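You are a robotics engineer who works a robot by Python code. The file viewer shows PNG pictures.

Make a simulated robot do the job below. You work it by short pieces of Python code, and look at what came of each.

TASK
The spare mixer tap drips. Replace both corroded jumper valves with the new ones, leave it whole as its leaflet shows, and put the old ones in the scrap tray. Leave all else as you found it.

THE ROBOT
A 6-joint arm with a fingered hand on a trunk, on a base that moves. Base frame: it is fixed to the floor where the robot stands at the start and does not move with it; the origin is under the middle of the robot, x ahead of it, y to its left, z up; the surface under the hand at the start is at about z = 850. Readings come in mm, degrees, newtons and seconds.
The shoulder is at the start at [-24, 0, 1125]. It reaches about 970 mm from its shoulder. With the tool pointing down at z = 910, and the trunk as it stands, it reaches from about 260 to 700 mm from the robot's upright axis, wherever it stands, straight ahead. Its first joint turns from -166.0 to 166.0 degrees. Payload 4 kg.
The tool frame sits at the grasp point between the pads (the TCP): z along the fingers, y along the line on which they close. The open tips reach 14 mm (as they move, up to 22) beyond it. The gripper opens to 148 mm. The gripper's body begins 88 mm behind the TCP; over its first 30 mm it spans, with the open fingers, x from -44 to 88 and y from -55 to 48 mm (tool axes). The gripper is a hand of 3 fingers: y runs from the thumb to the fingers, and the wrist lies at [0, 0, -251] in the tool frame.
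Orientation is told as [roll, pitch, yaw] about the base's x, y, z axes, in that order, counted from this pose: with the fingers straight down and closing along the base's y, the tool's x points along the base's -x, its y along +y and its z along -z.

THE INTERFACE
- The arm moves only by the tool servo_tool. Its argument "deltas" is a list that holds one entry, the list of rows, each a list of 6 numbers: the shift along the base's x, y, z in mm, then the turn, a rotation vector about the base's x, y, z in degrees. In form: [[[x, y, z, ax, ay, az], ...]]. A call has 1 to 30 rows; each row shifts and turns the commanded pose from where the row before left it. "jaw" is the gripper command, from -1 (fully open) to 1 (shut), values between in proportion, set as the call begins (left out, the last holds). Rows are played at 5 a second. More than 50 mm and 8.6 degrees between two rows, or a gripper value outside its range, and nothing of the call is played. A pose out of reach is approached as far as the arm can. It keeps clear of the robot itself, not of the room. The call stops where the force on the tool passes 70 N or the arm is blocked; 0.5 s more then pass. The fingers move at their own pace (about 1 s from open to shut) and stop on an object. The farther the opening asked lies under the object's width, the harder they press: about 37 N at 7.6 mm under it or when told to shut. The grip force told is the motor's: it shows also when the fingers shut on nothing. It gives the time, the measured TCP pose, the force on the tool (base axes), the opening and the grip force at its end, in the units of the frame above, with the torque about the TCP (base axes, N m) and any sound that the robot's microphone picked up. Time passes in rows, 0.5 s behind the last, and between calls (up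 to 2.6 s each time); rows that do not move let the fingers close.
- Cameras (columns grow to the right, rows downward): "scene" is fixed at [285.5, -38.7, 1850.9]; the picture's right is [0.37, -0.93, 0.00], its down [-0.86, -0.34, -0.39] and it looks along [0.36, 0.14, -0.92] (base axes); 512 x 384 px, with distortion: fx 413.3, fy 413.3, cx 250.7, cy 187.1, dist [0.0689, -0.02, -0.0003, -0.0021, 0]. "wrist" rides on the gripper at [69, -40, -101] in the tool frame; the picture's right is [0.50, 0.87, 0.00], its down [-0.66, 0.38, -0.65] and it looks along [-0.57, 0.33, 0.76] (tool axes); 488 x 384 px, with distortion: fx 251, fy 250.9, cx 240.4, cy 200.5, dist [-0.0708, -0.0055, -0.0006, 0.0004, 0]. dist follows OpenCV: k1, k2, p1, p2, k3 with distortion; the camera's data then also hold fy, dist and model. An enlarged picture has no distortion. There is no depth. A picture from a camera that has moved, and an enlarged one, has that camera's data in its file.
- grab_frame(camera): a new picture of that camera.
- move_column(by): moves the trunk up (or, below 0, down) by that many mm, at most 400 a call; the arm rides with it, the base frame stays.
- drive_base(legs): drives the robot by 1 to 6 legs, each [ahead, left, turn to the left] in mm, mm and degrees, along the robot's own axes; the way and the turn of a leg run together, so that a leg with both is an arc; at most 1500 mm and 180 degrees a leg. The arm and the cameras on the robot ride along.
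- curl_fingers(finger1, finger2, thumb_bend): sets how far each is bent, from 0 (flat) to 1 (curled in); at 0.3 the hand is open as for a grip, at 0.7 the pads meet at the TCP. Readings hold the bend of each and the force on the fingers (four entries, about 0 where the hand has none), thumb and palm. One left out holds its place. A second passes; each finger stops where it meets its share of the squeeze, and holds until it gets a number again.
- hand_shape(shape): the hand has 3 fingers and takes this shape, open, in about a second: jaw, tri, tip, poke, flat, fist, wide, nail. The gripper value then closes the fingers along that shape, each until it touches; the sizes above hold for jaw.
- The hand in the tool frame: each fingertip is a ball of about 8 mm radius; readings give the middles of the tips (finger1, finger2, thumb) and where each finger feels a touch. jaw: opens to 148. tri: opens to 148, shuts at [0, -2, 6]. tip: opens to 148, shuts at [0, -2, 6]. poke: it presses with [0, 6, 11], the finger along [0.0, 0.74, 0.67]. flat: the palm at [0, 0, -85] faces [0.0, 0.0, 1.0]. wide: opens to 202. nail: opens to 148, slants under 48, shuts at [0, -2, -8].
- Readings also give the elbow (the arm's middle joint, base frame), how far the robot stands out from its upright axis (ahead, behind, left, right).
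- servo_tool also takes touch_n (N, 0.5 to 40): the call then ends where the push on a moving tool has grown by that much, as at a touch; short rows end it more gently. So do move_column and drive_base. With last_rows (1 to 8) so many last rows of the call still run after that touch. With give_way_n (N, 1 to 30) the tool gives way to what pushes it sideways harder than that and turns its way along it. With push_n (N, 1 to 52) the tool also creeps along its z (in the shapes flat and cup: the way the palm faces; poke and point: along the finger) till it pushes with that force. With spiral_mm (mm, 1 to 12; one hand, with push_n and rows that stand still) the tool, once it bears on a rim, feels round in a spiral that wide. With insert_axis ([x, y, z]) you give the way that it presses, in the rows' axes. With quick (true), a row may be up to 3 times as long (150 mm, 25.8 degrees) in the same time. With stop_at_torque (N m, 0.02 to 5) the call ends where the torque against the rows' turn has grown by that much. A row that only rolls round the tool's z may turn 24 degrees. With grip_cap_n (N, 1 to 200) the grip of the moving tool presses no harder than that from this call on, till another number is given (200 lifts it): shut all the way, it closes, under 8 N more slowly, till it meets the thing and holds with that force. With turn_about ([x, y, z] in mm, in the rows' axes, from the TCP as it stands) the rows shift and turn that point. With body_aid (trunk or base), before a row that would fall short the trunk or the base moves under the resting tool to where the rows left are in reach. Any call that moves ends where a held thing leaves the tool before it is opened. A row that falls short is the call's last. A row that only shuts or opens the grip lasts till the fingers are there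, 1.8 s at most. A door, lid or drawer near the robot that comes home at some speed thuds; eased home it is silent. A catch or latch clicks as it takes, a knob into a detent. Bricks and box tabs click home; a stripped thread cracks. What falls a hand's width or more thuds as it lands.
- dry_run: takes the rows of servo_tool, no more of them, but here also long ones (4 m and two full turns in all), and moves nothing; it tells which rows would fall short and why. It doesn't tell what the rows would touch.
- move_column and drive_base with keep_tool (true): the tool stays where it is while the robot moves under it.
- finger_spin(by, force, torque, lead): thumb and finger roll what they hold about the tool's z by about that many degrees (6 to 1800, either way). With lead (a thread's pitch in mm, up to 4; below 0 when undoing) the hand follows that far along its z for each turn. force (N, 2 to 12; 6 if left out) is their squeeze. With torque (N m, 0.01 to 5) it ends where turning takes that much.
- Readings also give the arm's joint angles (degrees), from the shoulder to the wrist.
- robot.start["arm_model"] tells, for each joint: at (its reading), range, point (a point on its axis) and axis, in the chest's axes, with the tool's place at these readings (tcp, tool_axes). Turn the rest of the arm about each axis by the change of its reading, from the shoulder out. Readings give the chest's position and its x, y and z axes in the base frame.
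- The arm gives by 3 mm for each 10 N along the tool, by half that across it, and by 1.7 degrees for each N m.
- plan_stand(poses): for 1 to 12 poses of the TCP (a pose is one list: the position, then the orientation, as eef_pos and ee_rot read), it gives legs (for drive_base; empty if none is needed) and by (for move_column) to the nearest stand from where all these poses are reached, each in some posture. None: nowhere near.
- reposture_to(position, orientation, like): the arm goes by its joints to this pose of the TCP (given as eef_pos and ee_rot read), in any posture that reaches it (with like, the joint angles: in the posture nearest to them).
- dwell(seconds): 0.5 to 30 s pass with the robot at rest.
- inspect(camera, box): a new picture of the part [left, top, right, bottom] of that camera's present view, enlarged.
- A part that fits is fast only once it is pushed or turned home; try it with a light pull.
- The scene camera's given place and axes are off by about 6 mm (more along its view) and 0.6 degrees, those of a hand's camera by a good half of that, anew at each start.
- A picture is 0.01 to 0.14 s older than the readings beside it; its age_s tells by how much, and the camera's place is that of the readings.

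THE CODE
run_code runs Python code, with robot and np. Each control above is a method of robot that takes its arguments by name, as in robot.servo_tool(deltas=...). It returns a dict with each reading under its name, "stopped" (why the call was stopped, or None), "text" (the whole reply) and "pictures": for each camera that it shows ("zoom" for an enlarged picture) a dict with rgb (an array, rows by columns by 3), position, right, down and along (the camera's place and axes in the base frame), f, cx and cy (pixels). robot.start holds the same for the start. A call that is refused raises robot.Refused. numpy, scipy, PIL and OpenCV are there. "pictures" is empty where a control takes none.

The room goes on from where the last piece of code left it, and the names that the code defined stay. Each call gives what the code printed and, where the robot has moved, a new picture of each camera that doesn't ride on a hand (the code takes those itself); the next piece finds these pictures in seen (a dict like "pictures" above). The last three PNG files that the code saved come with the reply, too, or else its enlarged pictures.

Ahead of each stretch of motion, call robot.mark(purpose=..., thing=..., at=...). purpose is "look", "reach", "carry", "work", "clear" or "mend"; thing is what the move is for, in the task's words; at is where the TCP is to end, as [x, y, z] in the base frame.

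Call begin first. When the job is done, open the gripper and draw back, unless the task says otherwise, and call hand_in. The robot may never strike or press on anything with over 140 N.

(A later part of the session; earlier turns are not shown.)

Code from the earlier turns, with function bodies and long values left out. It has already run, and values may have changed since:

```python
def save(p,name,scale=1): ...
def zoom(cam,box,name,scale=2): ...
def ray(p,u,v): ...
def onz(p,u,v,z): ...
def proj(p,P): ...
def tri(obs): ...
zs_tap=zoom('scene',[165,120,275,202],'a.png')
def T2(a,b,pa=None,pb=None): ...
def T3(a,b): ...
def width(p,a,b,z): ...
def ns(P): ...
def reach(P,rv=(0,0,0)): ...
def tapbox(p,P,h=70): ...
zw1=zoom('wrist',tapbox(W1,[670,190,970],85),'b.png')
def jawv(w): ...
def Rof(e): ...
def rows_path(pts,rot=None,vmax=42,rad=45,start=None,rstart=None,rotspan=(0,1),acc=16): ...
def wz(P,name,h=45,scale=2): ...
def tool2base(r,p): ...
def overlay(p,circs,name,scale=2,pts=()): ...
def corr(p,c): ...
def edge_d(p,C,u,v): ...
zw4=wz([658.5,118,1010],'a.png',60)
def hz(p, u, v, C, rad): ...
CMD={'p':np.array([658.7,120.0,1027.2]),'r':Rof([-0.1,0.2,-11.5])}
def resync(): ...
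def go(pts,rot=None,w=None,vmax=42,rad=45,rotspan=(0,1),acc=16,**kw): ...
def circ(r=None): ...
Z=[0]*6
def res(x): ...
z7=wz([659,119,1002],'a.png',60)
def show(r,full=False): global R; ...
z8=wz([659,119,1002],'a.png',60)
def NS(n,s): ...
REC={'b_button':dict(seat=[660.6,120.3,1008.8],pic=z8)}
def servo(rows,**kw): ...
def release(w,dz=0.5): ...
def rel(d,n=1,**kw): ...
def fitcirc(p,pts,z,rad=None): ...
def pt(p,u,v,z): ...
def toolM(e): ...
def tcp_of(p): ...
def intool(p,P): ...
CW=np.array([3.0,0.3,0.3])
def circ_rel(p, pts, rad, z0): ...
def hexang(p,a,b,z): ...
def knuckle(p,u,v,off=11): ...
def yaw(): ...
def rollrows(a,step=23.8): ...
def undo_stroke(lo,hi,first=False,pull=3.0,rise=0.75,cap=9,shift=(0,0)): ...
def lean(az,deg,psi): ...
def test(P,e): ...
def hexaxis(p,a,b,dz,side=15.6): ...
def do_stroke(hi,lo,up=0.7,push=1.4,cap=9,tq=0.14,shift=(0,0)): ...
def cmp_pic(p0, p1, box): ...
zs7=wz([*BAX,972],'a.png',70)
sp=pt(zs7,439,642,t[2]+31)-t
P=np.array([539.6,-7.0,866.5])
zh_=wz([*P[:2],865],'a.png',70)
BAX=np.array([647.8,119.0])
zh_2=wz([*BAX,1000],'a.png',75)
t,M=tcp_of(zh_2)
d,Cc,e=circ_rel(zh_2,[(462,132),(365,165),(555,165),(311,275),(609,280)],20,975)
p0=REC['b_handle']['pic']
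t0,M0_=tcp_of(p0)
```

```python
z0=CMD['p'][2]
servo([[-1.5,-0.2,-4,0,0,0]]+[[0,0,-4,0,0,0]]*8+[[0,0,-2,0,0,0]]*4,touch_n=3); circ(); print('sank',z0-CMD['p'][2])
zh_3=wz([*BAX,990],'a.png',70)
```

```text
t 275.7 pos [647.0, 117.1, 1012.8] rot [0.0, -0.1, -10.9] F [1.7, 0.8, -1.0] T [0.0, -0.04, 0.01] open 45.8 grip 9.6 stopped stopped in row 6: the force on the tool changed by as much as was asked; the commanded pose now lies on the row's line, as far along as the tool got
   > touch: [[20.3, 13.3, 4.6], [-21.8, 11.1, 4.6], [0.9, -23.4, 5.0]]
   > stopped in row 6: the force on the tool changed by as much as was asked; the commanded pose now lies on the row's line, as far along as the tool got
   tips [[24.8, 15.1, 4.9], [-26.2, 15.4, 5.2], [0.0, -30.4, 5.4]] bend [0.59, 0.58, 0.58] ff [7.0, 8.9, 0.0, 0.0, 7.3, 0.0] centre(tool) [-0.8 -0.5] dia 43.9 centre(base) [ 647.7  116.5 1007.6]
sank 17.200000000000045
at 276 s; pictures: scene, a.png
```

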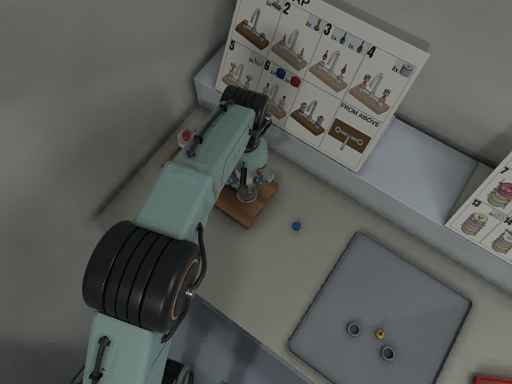

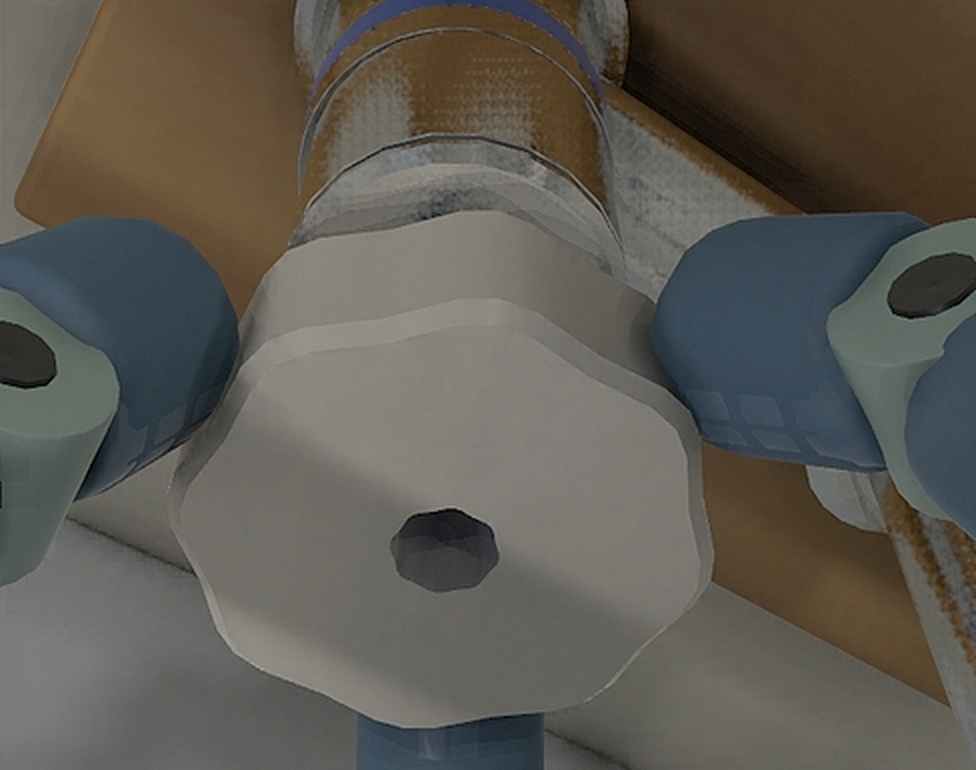

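```python
servo([[0.9,0.5,-1,0,0,0]]+[[0,0,-4,0,0,0]]*4+[[0,0,-2,0,0,0]]*4,touch_n=4); circ(); print('sank',z0-CMD['p'][2])
zh_3=wz([*BAX,990],'a.png',70)
```

```text
t 277.9 pos [648.1, 117.6, 989.1] rot [0.0, -0.1, -10.9] F [1.3, 0.1, 3.5] T [0.0, 0.0, 0.0] open 46.0 grip 10.1 stopped None
   > touch: [[20.6, 13.2, 5.6], [-21.5, 11.3, 5.5], [1.3, -24.6, 5.2]]
   tips [[26.2, 15.4, 4.9], [-26.2, 15.4, 5.2], [0.0, -30.4, 5.4]] bend [0.59, 0.58, 0.58] ff [7.6, 8.0, 0.1, 0.0, 8.1, 0.1] centre(tool) [-0. -0.] dia 44.8 centre(base) [648.1 117.6 983.9]
sank 42.200000000000045
at 278 s; pictures: scene, a.png
```

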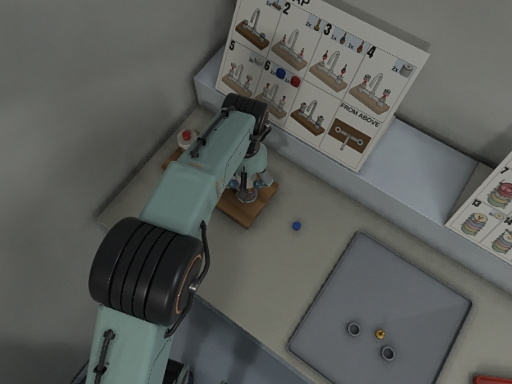

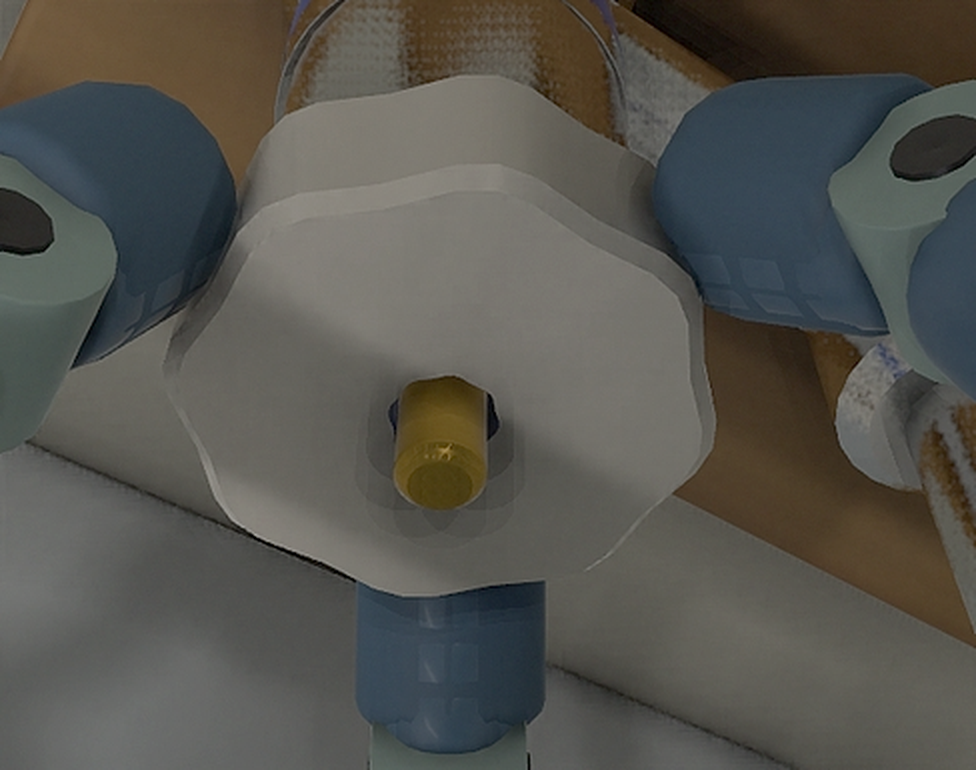

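```python
t,M=tcp_of(zh_3); print(CMD['p'],t,pt(zh_3,440,484,t[2]+13.7)-t)
robot.mark(purpose='clear',thing='cold handle',at=[*CMD['p'][:2],1030])
release(56,1.5)
zh_4=wz([*BAX,990],'a.png',70)
P=np.array([624.8,-27.5,868])
robot.mark(purpose='reach',thing='cold button',at=[624.8,-27.5,866])
go([[*CMD['p'][:2],1058],[*P[:2],985],P],rot=[0,0,-11],rad=30)
zb1=wz([*P[:2],860],'b.png',60)
```

```text
[647.2 119.3 987.8] [647.9 118.  989. ] [ 1.1 -0.  13.7]
t 278.6 pos [648.0, 117.7, 989.4] rot [0.0, 0.0, -10.9] F [0.1, 0.3, -0.8] T [0.01, -0.02, 0.02] open 51.4 grip 0.1 stopped None
t 281.2 pos [624.8, -27.8, 867.9] rot [0.0, 0.0, -10.9] F [-0.4, 0.0, 1.3] T [-0.03, 0.0, 0.0] open 56.2 grip 0.0 stopped None
at 281 s; pictures: scene, a.png, b.png
```

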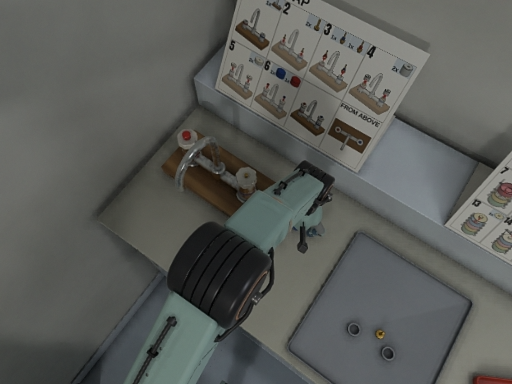

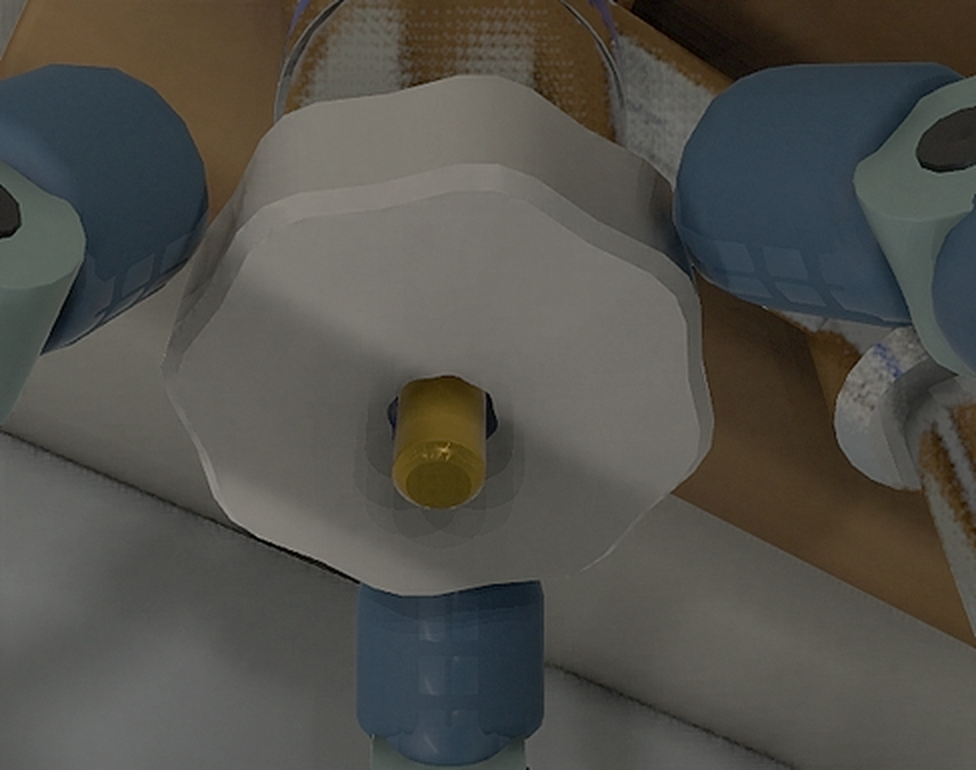

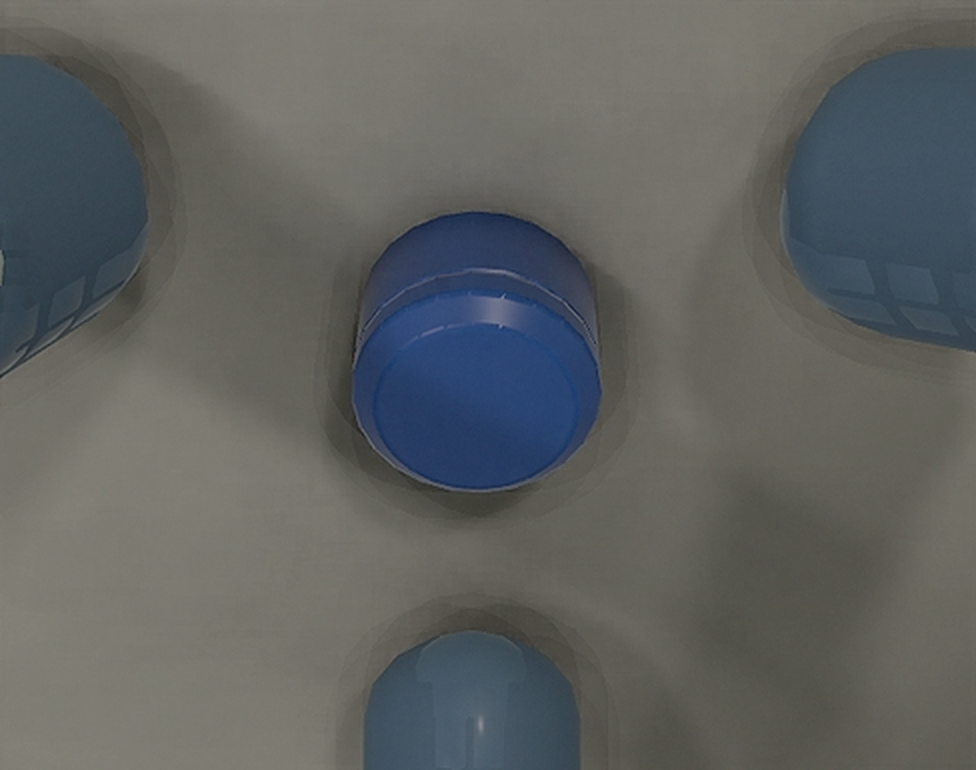

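```python
def ell(cu,cv,a,b): return [(cu+a*np.cos(x),cv+b*np.sin(x)) for x in np.linspace(0,2*np.pi,8,endpoint=False)]
d0,_,e0=circ_rel(REC['b_button']['parkpic'],ell(467,433.5,104,80.5),8,864); d1,_,e1_=circ_rel(zb1,ell(476.5,405.5,102.5,81.5),8,864); print(d0,e0,d1,e1_)
print('seated originally',circ_rel(z8,ell(453,442,102,80),8,1007)[0], 'z7',circ_rel(z7,ell(445,450,104,81),8,1007)[0])
t,M=tcp_of(zb1); t0,_=tcp_of(REC['b_button']['parkpic'])
for dz in (0,1,2): print(dz,pt(REC['b_button']['parkpic'],467,433.5,t0[2]+dz)-t0,pt(zb1,476.5,405.5,t[2]+dz-2.5)-t)
```

```text
[-2.3 -1.6  4.5] 0.09203804946656646 [-4.3 -0.5  1.2] 0.04416324300388119
seated originally [-1.5 -1.2  4.5] z7 [-2.4 -0.8  5.6]
0 [ 0.8 -0.7  0. ] [-1.9  0.2 -2.5]
1 [ 0.1 -1.   1. ] [-2.6 -0.  -1.5]
2 [-0.7 -1.2  2. ] [-3.4 -0.2 -0.5]
at 281 s; pictures: none, as the robot has not moved
```

```python
servo([[-1.8,0.3,-2.0,0,0,0]])
servo([Z,Z,Z],jaw=1,grip_cap_n=9); circ()
zb2=wz([*CMD['p'][:2],860],'a.png',60)
BAX=np.array([648.0,119.3])
robot.mark(purpose='carry',thing='cold button',at=[*BAX,1009])
go([[*CMD['p'][:2],985],[642,88,1052],[*BAX,1052],[*BAX,1032]],rot=[0,0,-11],rad=35); circ()
zb3=wz([*BAX,1010],'b.png',55)
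```

```text
t 281.7 pos [622.0, -27.8, 867.1] rot [0.0, -0.1, -10.9] F [0.2, -0.1, -0.3] T [0.01, 0.01, 0.01] open 56.2 grip 0.0 stopped None
t 284.3 pos [621.9, -27.8, 867.1] rot [0.0, -0.1, -10.9] F [0.2, 0.7, 0.3] T [-0.02, 0.02, 0.02] open 17.7 grip 8.8 stopped None
   > mean force: [-0.03, -0.06, 0.09]
   > touch: [[9.2, 4.5, 5.3], [-9.4, 5.3, 4.8], [0.2, -10.3, 5.2]]
   tips [[13.0, 7.5, 4.8], [-12.6, 8.0, 4.6], [0.0, -15.1, 4.8]] bend [0.66, 0.66, 0.65] ff [7.5, 7.7, 0.1, 0.0, 7.6, 0.1] centre(tool) [ 0.  -0.1] dia 14.0 centre(base) [621.8 -27.9 862.4]
t 286.8 pos [647.2, 119.0, 1032.7] rot [0.0, 0.0, -10.9] F [0.7, 0.5, 0.8] T [0.0, 0.0, -0.03] open 17.5 grip 8.7 stopped None
   > touch: [[7.7, 5.1, 4.8], [-8.8, 3.9, 5.4], [0.5, -10.6, 5.0]]
   tips [[13.0, 7.5, 4.8], [-13.9, 7.3, 5.1], [-0.4, -16.2, 5.3]] bend [0.66, 0.66, 0.65] ff [6.9, 7.6, 0.0, 0.0, 7.9, 0.1] centre(tool) [-0.4 -0.6] dia 15.3 centre(base) [ 647.5  118.4 1027.6]
at 287 s; pictures: scene, a.png, b.png
```

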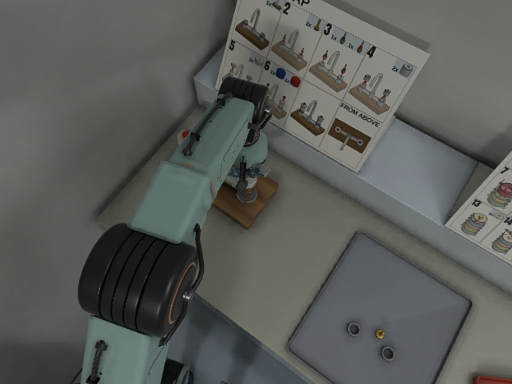

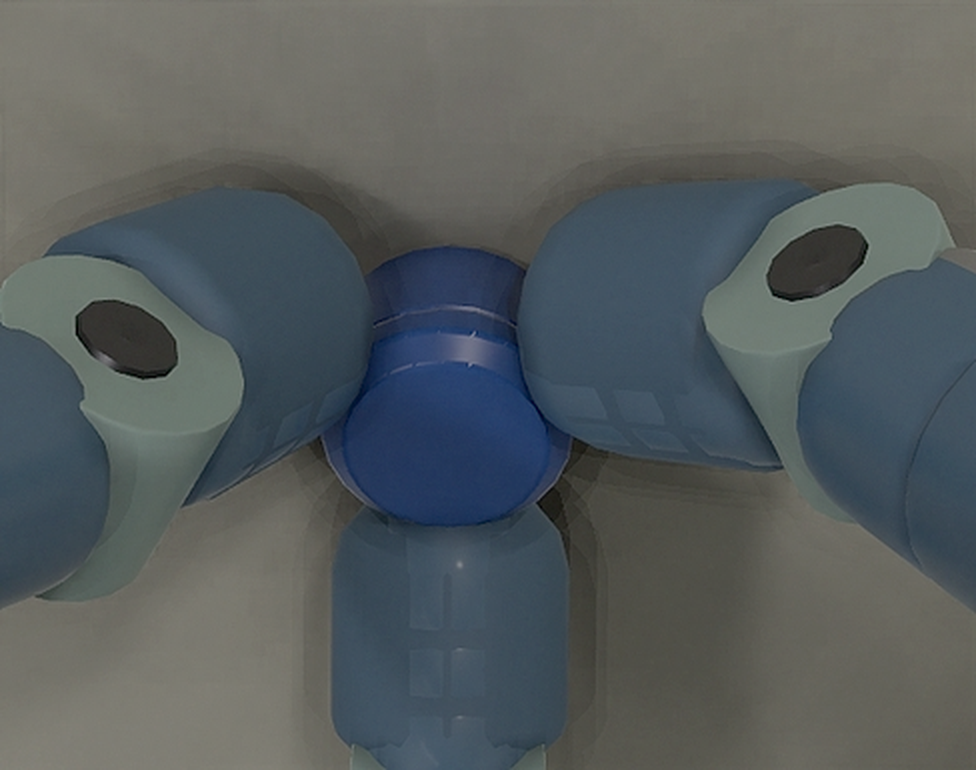

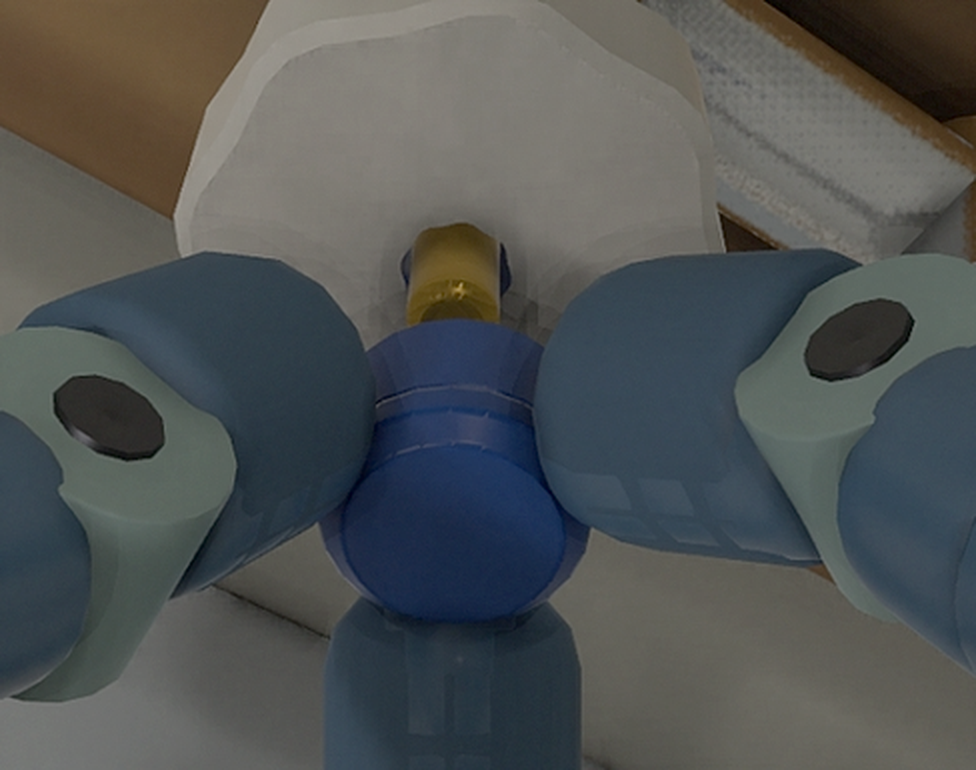

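```python
t,M=tcp_of(zb3); print(t,CMD['p'])
ww=(722-175)/zb3['f']; print('handle width ratio',ww/(550/zh_4['f']))
t4,_=tcp_of(zh_4); q=corr(zh_4,CW); dep0=(np.array([*(t4[:2]),t4[2]+5.5])-q['position'])@q['along']; dep=dep0/(ww/(550/zh_4['f']))
o,dv=ray(corr(zb3,CW),456/2,262/2); H=o+dv*dep/(dv@zb3['along']); print('hole by size',H-t)
for dz in (27,28,29,30): print(dz,pt(zb3,453,322,t[2]-dz)-t)
print('button',pt(zb3,453,532,t[2]+1.5)-t,pt(zb2,447,443,tcp_of(zb2)[0][2]+1.5)-tcp_of(zb2)[0])
```

```text
[ 647.5  119.6 1030.2] [ 648.   119.3 1032. ]
handle width ratio 0.7804811655930757
hole by size [  0.1  -0.9 -40.8]
27 [ -1.7  -1.5 -27. ]
28 [ -1.1  -1.3 -28. ]
29 [ -0.5  -1.2 -29. ]
30 [  0.  -1. -30.]
button [-1.4 -0.8  1.5] [-1.6 -0.5  1.5]
at 287 s; pictures: none, as the robot has not moved
```

```python
z0=CMD['p'][2]
servo([[0.1,-0.4,-4,0,0,0]]+[[0,0,-4,0,0,0]]*2+[[0,0,-2,0,0,0]]*6,touch_n=3.5); circ(); print('sank',z0-CMD['p'][2])
zb4=wz([*BAX,1002],'a.png',60)
```

```text
t 289.4 pos [648.8, 118.3, 1010.6] rot [0.0, -0.1, -10.9] F [-0.6, -0.9, 1.5] T [0.0, 0.02, 0.01] open 17.6 grip 8.9 stopped stopped in row 9: the force on the tool changed by as much as was asked; the commanded pose now lies on the row's line, as far along as the tool got
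   > touch: [[9.0, 5.0, 5.1], [-9.7, 4.3, 4.7], [0.1, -10.5, 4.9]]
   > stopped in row 9: the force on the tool changed by as much as was asked; the commanded pose now lies on the row's line, as far along as the tool got
   tips [[13.0, 7.5, 4.8], [-13.9, 7.3, 5.1], [-0.8, -15.0, 5.7]] bend [0.66, 0.66, 0.65] ff [7.3, 8.4, 0.1, 0.1, 9.4, 0.0] centre(tool) [-0.4  0.2] dia 14.5 centre(base) [ 649.2  118.5 1005.4]
sank 21.399999999999977
at 289 s; pictures: scene, a.png
```

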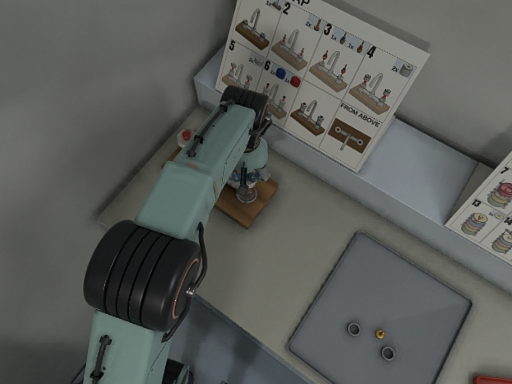

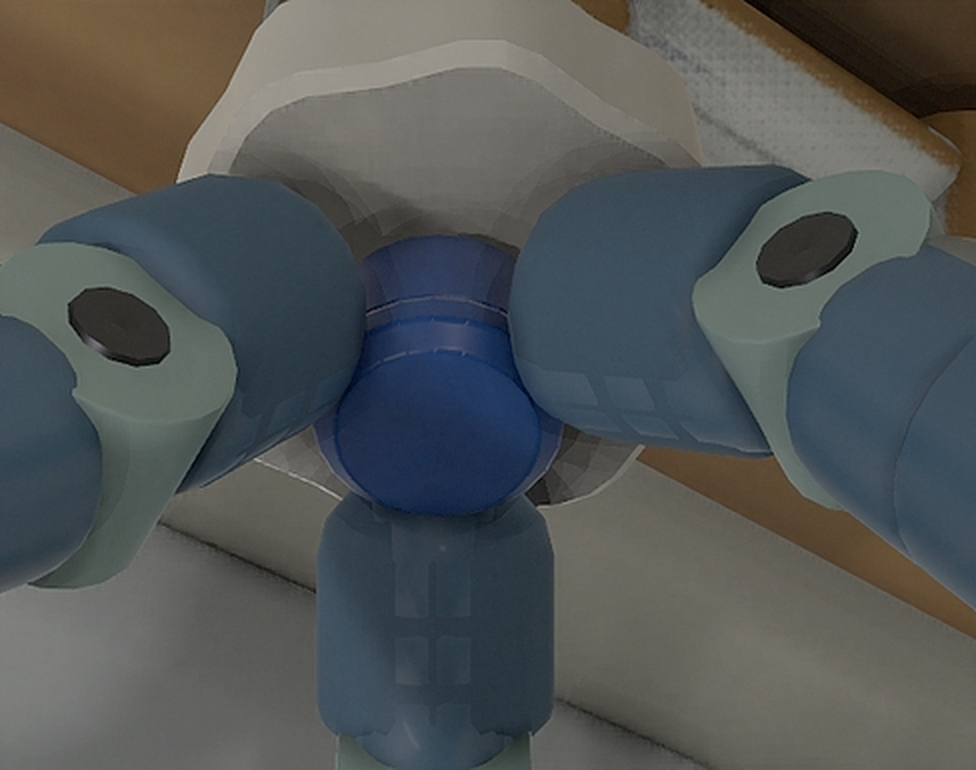

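```python
robot.mark(purpose='work',thing='cold button: press home',at=[*CMD['p'][:2],1008])
zt0=CMD['p'][2]
servo([[0,0,-1.2,0,0,0]]*6+[Z,Z],touch_n=13,jaw=1,grip_cap_n=13); circ(); print(CMD['p'])
zb5=wz([*BAX,1002],'a.png',60)
```

```text
t 291.1 pos [647.8, 117.4, 1008.2] rot [0.0, -0.2, -10.9] F [-0.3, 2.2, 8.5] T [-0.04, -0.03, -0.01] open 18.1 grip 12.8 stopped None
   > mean force: [-0.2, 1.83, 9.01]
   > touch: [[7.9, 4.8, 4.8], [-9.5, 5.7, 5.2], [-0.8, -10.0, 5.7]]
   > heard: snap
   tips [[13.0, 7.5, 4.8], [-13.9, 7.3, 5.1], [-0.8, -15.0, 5.7]] bend [0.67, 0.66, 0.65] ff [12.7, 13.1, 0.1, 0.0, 12.8, 0.0] centre(tool) [-0.4  0.2] dia 14.5 centre(base) [ 648.3  117.6 1003. ]
[ 648.1  118.9 1003.4]
at 291 s; pictures: scene, a.png
```

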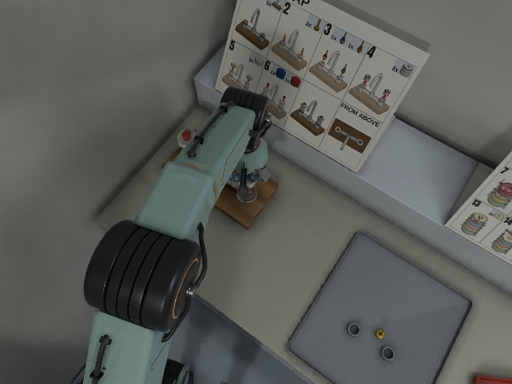

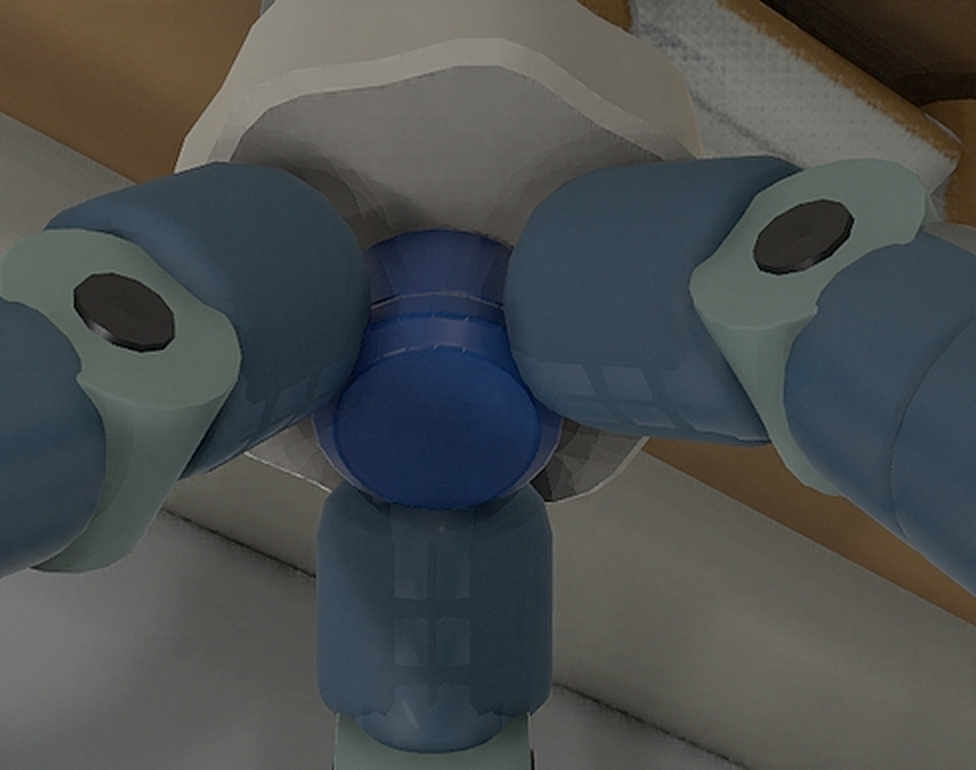

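```python
robot.mark(purpose='work',thing='cold button: light pull to check',at=[*CMD['p'][:2],1011.5])
servo([[0,0,2.7,0,0,0]]*2+[[0,0,1.4,0,0,0]]*2+[Z,Z,Z]); circ(); print(CMD['p'])
```

```text
t 292.6 pos [648.6, 118.3, 1009.0] rot [0.0, 0.0, -10.9] F [-0.9, 0.7, -4.8] T [-0.04, 0.01, -0.02] open 17.8 grip 12.7 stopped None
   > mean force: [-0.3, 1.14, -4.79]
   > touch: [[8.8, 5.4, 5.4], [-9.5, 4.4, 5.0], [0.7, -10.0, 5.0]]
   tips [[13.0, 7.5, 4.8], [-12.8, 6.9, 5.9], [-0.8, -15.0, 5.7]] bend [0.67, 0.66, 0.65] ff [10.3, 10.3, 0.1, 0.0, 11.3, 0.0] centre(tool) [ 0.3 -0.2] dia 13.7 centre(base) [ 648.3  118.2 1003.5]
[ 648.1  118.9 1011.6]
at 293 s; pictures: scene
```

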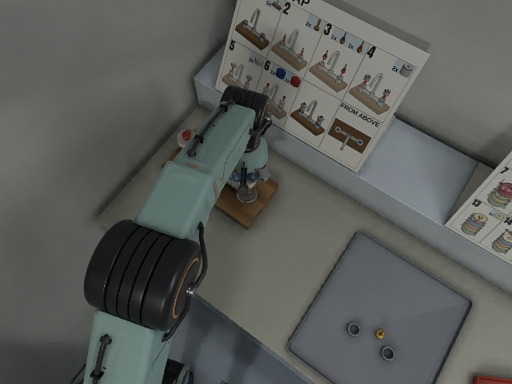

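```python
robot.mark(purpose='clear',thing='cold button',at=[*CMD['p'][:2],1060])
servo([[0,0,-2,0,0,0]],jaw=jawv(42),grip_cap_n=12)
zb6=wz([*BAX,1002],'a.png',60)
zrd=wz([690,290,1000],'b.png',50)
zsr=zoom('scene',[165,120,275,202],'c.png')
```

```text
t 293.3 pos [648.8, 118.2, 1009.3] rot [0.0, -0.1, -10.9] F [-0.8, 0.4, 1.2] T [0.02, -0.02, -0.03] open 23.1 grip 0.1 stopped None
at 293 s; pictures: scene, a.png, b.png, c.png
```

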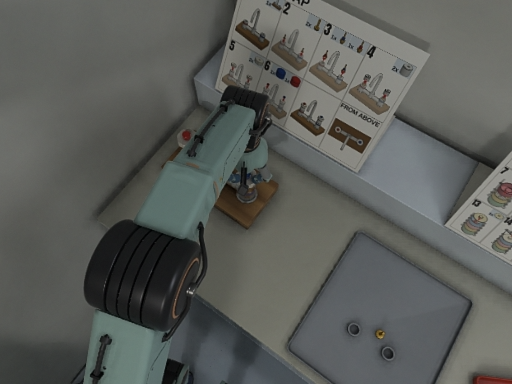

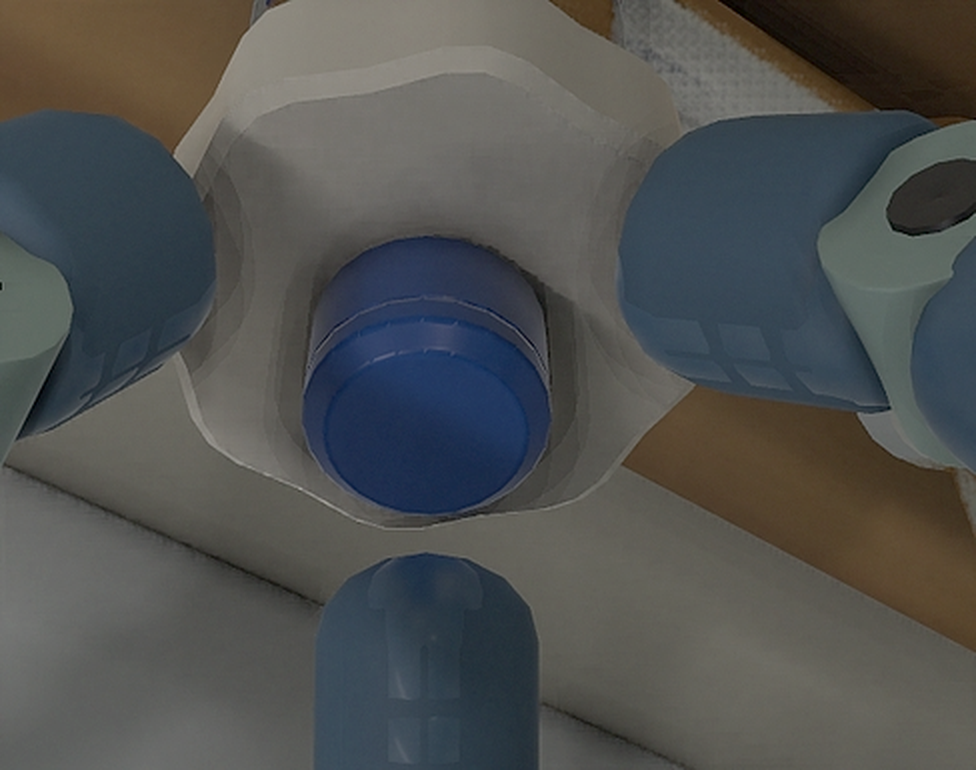

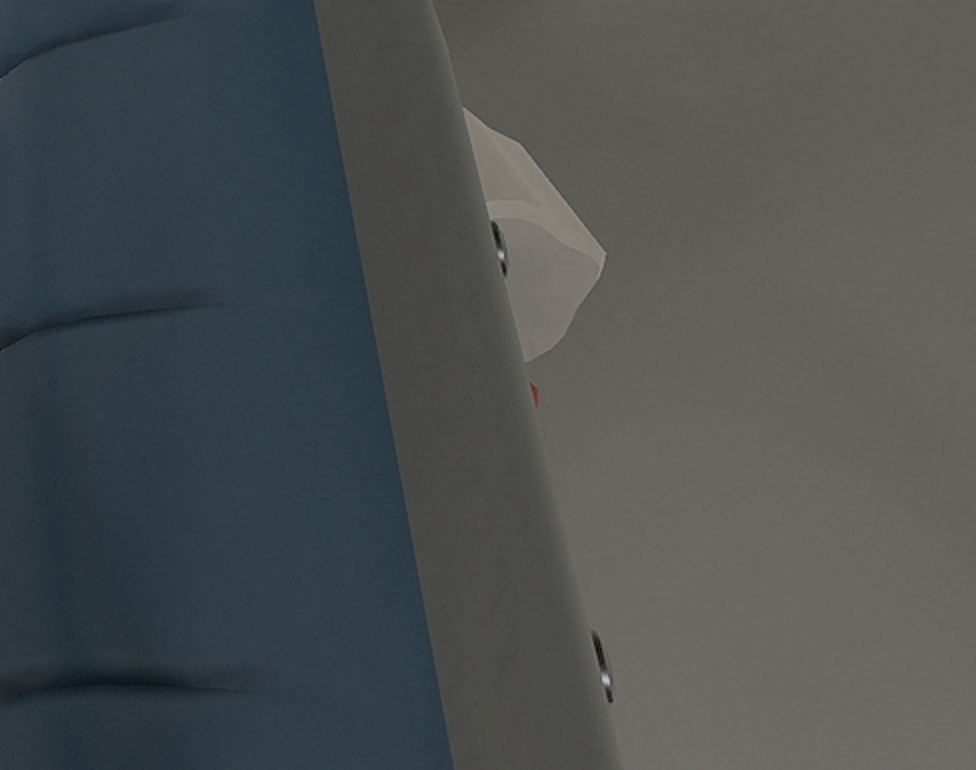

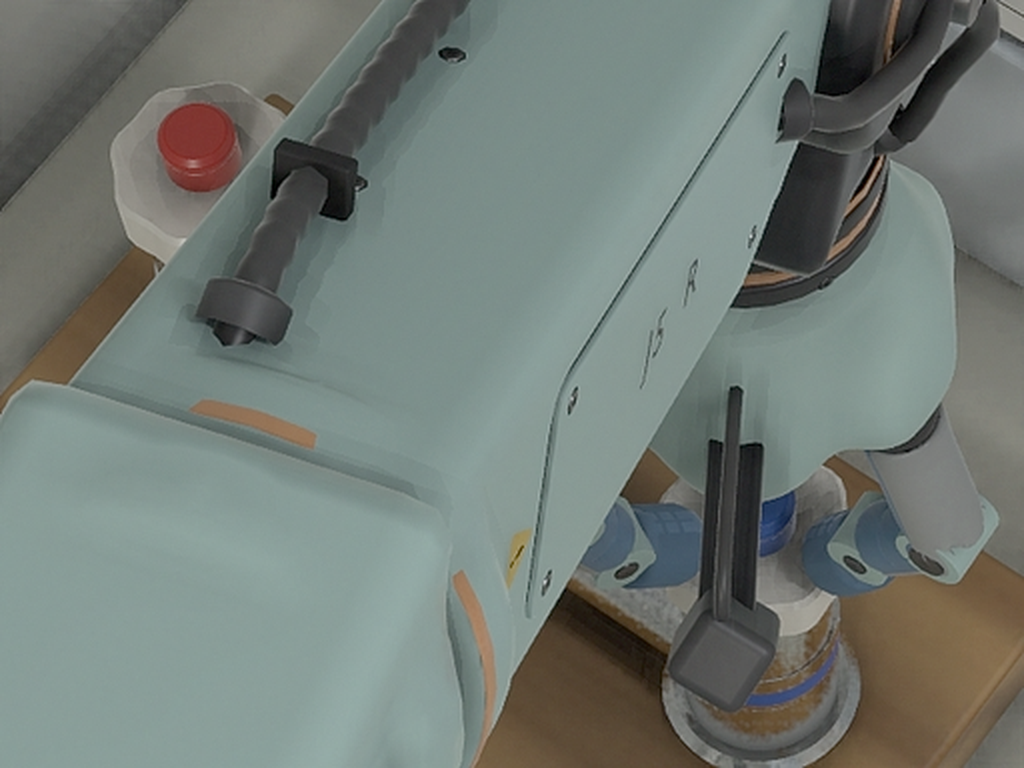

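```python
off=np.array([661,119.6,1008])-onz(zs_tap,767/2,453/2,1008); print(off)
RAX=(onz(zsr,197/2,134/2,1008)+off)[:2]; print('red',RAX,'before',onz(zs_tap,191/2,117/2,1008)+off)
ax=RAX-[648.2,118.6]; print(np.linalg.norm(ax),np.degrees(np.arctan2(ax[1],ax[0])), ns(np.r_[RAX,0]))
# spout apex: in the plane midway between the valves (first position)
b0=np.array([661,119.6]); r0_=(onz(zs_tap,191/2,117/2,1008)+off)[:2]; u0=(r0_-b0)/np.linalg.norm(r0_-b0); mid=(b0+r0_)/2
for u,v in ((630,728),(700,712),(790,660),(845,500),(790,358),(560,700)):
    o,d=ray(corr(zw1,CW),u/2,v/2); k=((mid-o[:2])@u0)/(d[:2]@u0); P=o+k*d; print(ns(P))
for P in ([655,140,1150],[685,265,1150],[*RAX,1110],[*RAX,1070]): print(P,test(P,[0,0,-60]))
```

```text
[2.7 2.4 0. ]
red [690.5 285.4] before [ 694.4  288.9 1008. ]
172.11972725570453 75.76232111320651 [595.9 450.7   0. ]
[ 568.6  366.8 1117.3]
[ 544.   365.3 1120.7]
[ 512.7  363.4 1116.9]
[ 481.5  361.5 1081.5]
[ 480.5  361.5 1029.1]
[ 592.8  368.3 1100.6]
[655, 140, 1150] every row is in reach
[685, 265, 1150] every row is in reach
[np.float64(690.5319622324585), np.float64(285.43286691814603), 1110] every row is in reach
[np.float64(690.5319622324585), np.float64(285.43286691814603), 1070] every row is in reach
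at 293 s; pictures: scene
```

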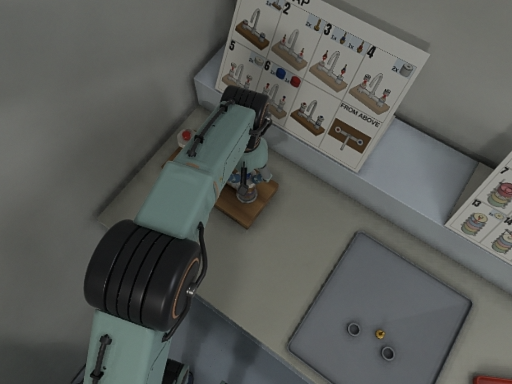

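```python
PSI=-74
pts=[[*CMD['p'][:2],1158],[*RAX,1158],[*RAX,1030]]
rows=rows_path(pts,[0,0,PSI],42,50,start=CMD['p'],rstart=CMD['r'].as_euler('xyz',degrees=True),rotspan=(0.15,0.8))
txt=robot.dry_run(deltas=[rows])['text']; print(len(rows),txt[:300])
if txt.startswith('every'):
    robot.mark(purpose='reach',thing='hot button',at=[*RAX,1009])
    servo(rows); circ(); print(R['joint angles'])
    zq1=wz([*RAX,1000],'a.png',60)
    g=robot.grab_frame(camera='wrist')['pictures']['wrist']; q=dict(g); q['rgb']=np.clip((q['rgb']/255.)**0.7*280,0,255); save(q,'b.png',2)
```

```text
15 every row is in reach
fingertips at the last pose, as now bent (base frame): [[697.0, 310.0, 1024.0], [709.0, 266.0, 1024.0], [665.0, 277.0, 1024.0]]
t 296.9 pos [691.4, 285.6, 1029.3] rot [0.3, -0.2, -73.6] F [-0.5, 0.3, 0.0] T [-0.01, -0.03, 0.01] open 43.8 grip 0.0 stopped None
   tips [[25.1, 14.0, 6.1], [-25.7, 14.8, 6.3], [0.7, -29.5, 5.9]] bend [0.59, 0.59, 0.58] ff [0.0, 0.0, 0.0, 0.1, 0.0, 0.1] centre(tool) [-0.5 -0.2] dia 42.6 centre(base) [ 691.4  285.  1023.2]
[-18.1, 42.9, 0.0, 55.5, -2.6, 74.2, 2.3]
at 297 s; pictures: scene, a.png, b.png
```

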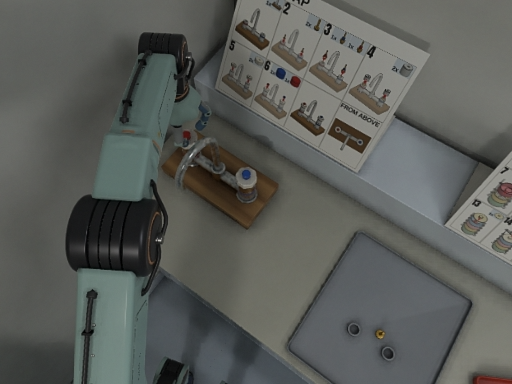

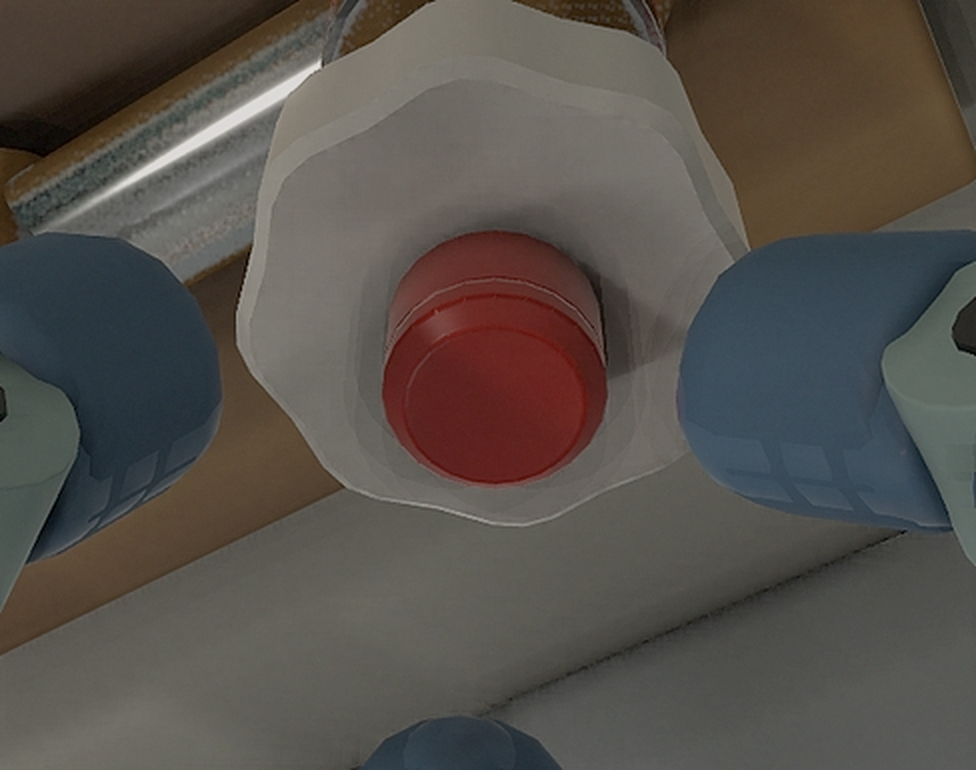

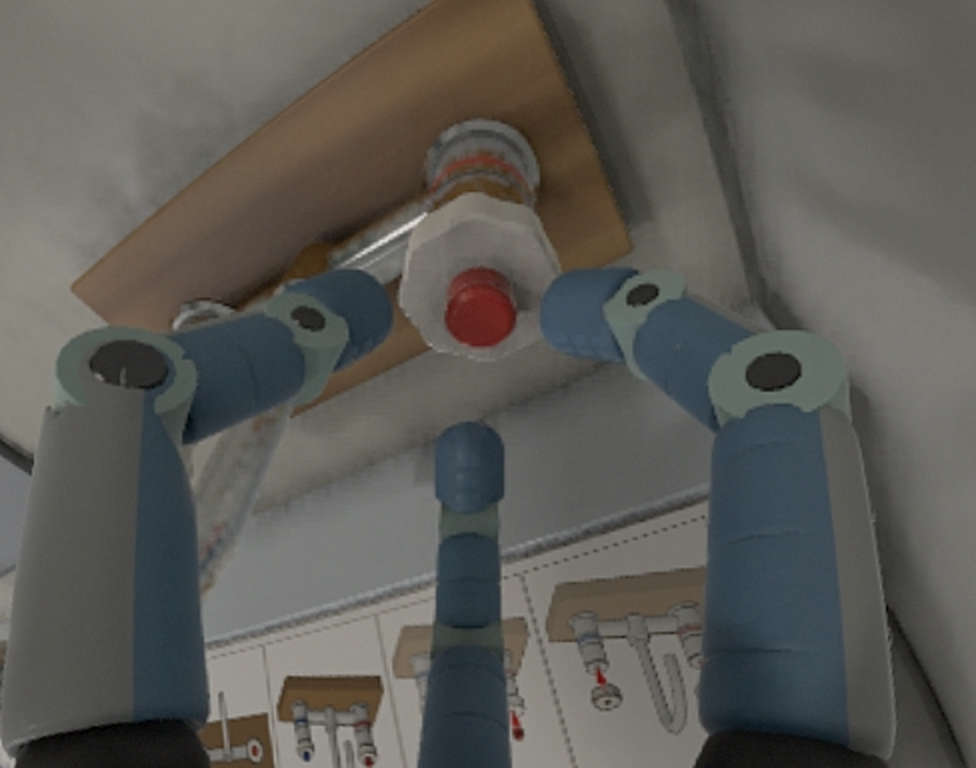

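```python
t,M=tcp_of(zq1); print(t,CMD['p'])
print(circ_rel(zq1,ell(495,405,90.5,77.5),7.8,1008)[0], 'blue refs',circ_rel(zw4,ell(484,398,91,76.5),7.8,1008)[0],circ_rel(zb6,ell(428,432,101.5,81),7.8,1008)[0])
for dz in (18,19,20,21): print(dz,pt(zq1,495,405,t[2]-dz)-t)
print('bench edge at wall',ns(pt(g,750,295,850.5)),ns(pt(g,668,10,850.5)),'board corner',ns(pt(g,632,248,885)),'ledge on wall',ns(pt(g,890,610,980)))
```

```text
[ 690.7  285.4 1028.2] [ 690.5  285.4 1030. ]
[ -2.5   6.7 -15. ] blue refs [ -2.2  -1.7 -12.1] [-4.7 -1.2  5.5]
18 [ -1.4   5.6 -18. ]
19 [ -0.9   5.2 -19. ]
20 [ -0.4   4.8 -20. ]
21 [  0.    4.3 -21. ]
bench edge at wall [745.5 567.1 850.5] [575.3 563.4 850.5] board corner [660.5 507.7 885. ] ledge on wall [952.2 585.6 980. ]
at 297 s; pictures: none, as the robot has not moved
```

```python
c=CMD['p']+[-0.2,4.6,0]
go([[c[0],c[1],1022],[c[0],c[1],1009.3]],vmax=12,rad=5)
servo([Z,Z,Z],jaw=1,grip_cap_n=13); circ()
zq2=wz([*c[:2],1002],'a.png',60)
```

```text
t 297.9 pos [690.8, 290.1, 1009.5] rot [0.4, -0.2, -73.6] F [0.6, 0.4, -0.6] T [-0.01, 0.0, 0.02] open 43.8 grip 0.0 stopped None
t 299.8 pos [690.8, 290.1, 1009.1] rot [0.3, -0.1, -73.6] F [0.2, -0.7, -0.1] T [-0.01, -0.01, 0.0] open 18.0 grip 13.2 stopped None
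   > mean force: [0.13, -0.19, 0.22]
   > touch: [[8.0, 4.7, 4.8], [-7.8, 5.3, 4.5], [-0.6, -10.0, 4.9]]
   tips [[13.0, 7.6, 5.2], [-13.0, 7.5, 5.4], [0.6, -15.1, 5.2]] bend [0.67, 0.67, 0.65] ff [10.9, 10.3, 0.0, 0.0, 10.5, 0.0] centre(tool) [ 0.  -0.1] dia 14.1 centre(base) [ 690.8  290.1 1003.8]
at 300 s; pictures: scene, a.png
```

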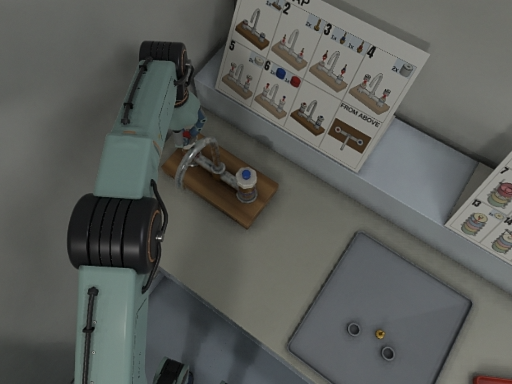

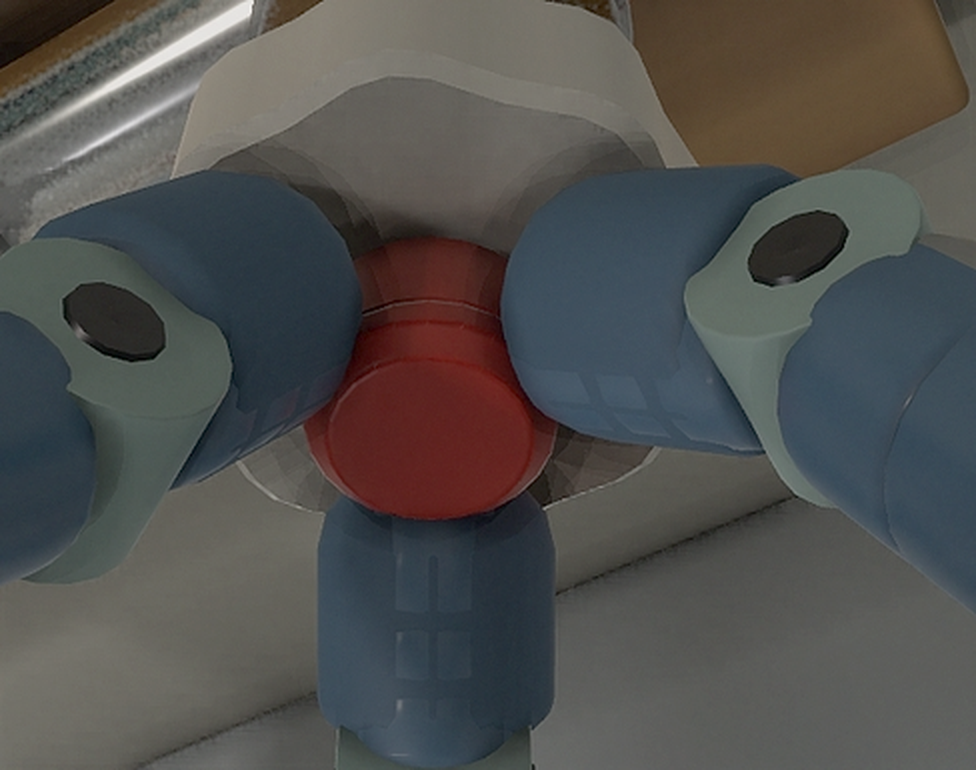

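```python
RAX=CMD['p'][:2].copy()
robot.mark(purpose='work',thing='hot button: pull off',at=[*RAX,1021])
r=servo([[0,0,1.5,0,0,0]]*8,touch_n=15); circ()
if 'pop' in r['text'] and not r['stopped']:
    pb=NS(455,458)
    robot.mark(purpose='carry',thing='hot button',at=[*pb,865])
    go([[*RAX,1048],[*NS(480,458),1030],[*pb,950],[*pb,872]],rot=[0,0,PSI],rad=45,grip_cap_n=9,jaw=1)
    servo([[0,0,-2.5,0,0,0]]*5,touch_n=2); circ()
    za=wz([*pb,860],'a.png',70); print(CMD['p'])
```

```text
t 301.7 pos [690.8, 288.7, 1021.0] rot [0.4, -0.2, -73.6] F [-0.4, 0.0, -0.3] T [0.01, -0.02, -0.01] open 17.6 grip 13.4 stopped None
   > touch: [[9.5, 4.9, 5.0], [-7.6, 4.7, 5.7], [-0.2, -10.1, 4.6]]
   > heard: pop
   tips [[13.0, 7.6, 5.2], [-13.0, 7.5, 5.4], [0.6, -15.1, 5.2]] bend [0.66, 0.66, 0.65] ff [11.1, 10.3, 0.0, 0.1, 10.7, 0.0] centre(tool) [ 0.  -0.1] dia 14.1 centre(base) [ 690.8  288.7 1015.7]
t 304.1 pos [555.5, 326.2, 870.9] rot [0.0, 0.1, -73.7] F [-0.4, 0.7, -0.3] T [0.02, 0.02, 0.03] open 18.3 grip 9.5 stopped None
   > touch: [[9.6, 4.9, 5.3], [-8.2, 5.0, 6.0], [1.2, -9.9, 4.9]]
t 305.5 pos [556.6, 326.6, 865.1] rot [0.1, 0.1, -73.7] F [0.4, 0.4, 1.4] T [0.01, -0.01, 0.01] open 18.1 grip 8.8 stopped stopped in row 5: the force on the tool changed by as much as was asked; the commanded pose now lies on the row's line, as far along as the tool got
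   > touch: [[8.0, 5.2, 4.4], [-8.9, 4.7, 6.3], [0.3, -10.0, 4.6]]
   > stopped in row 5: the force on the tool changed by as much as was asked; the commanded pose now lies on the row's line, as far along as the tool got
   tips [[13.0, 7.6, 5.2], [-13.0, 7.5, 5.4], [0.4, -16.2, 4.9]] bend [0.67, 0.66, 0.65] ff [8.4, 7.9, 0.1, 0.0, 7.8, 0.0] centre(tool) [ 0.  -0.8] dia 14.9 centre(base) [555.9 326.4 859.9]
[556.  328.1 865.1]
at 306 s; pictures: scene, a.png
```

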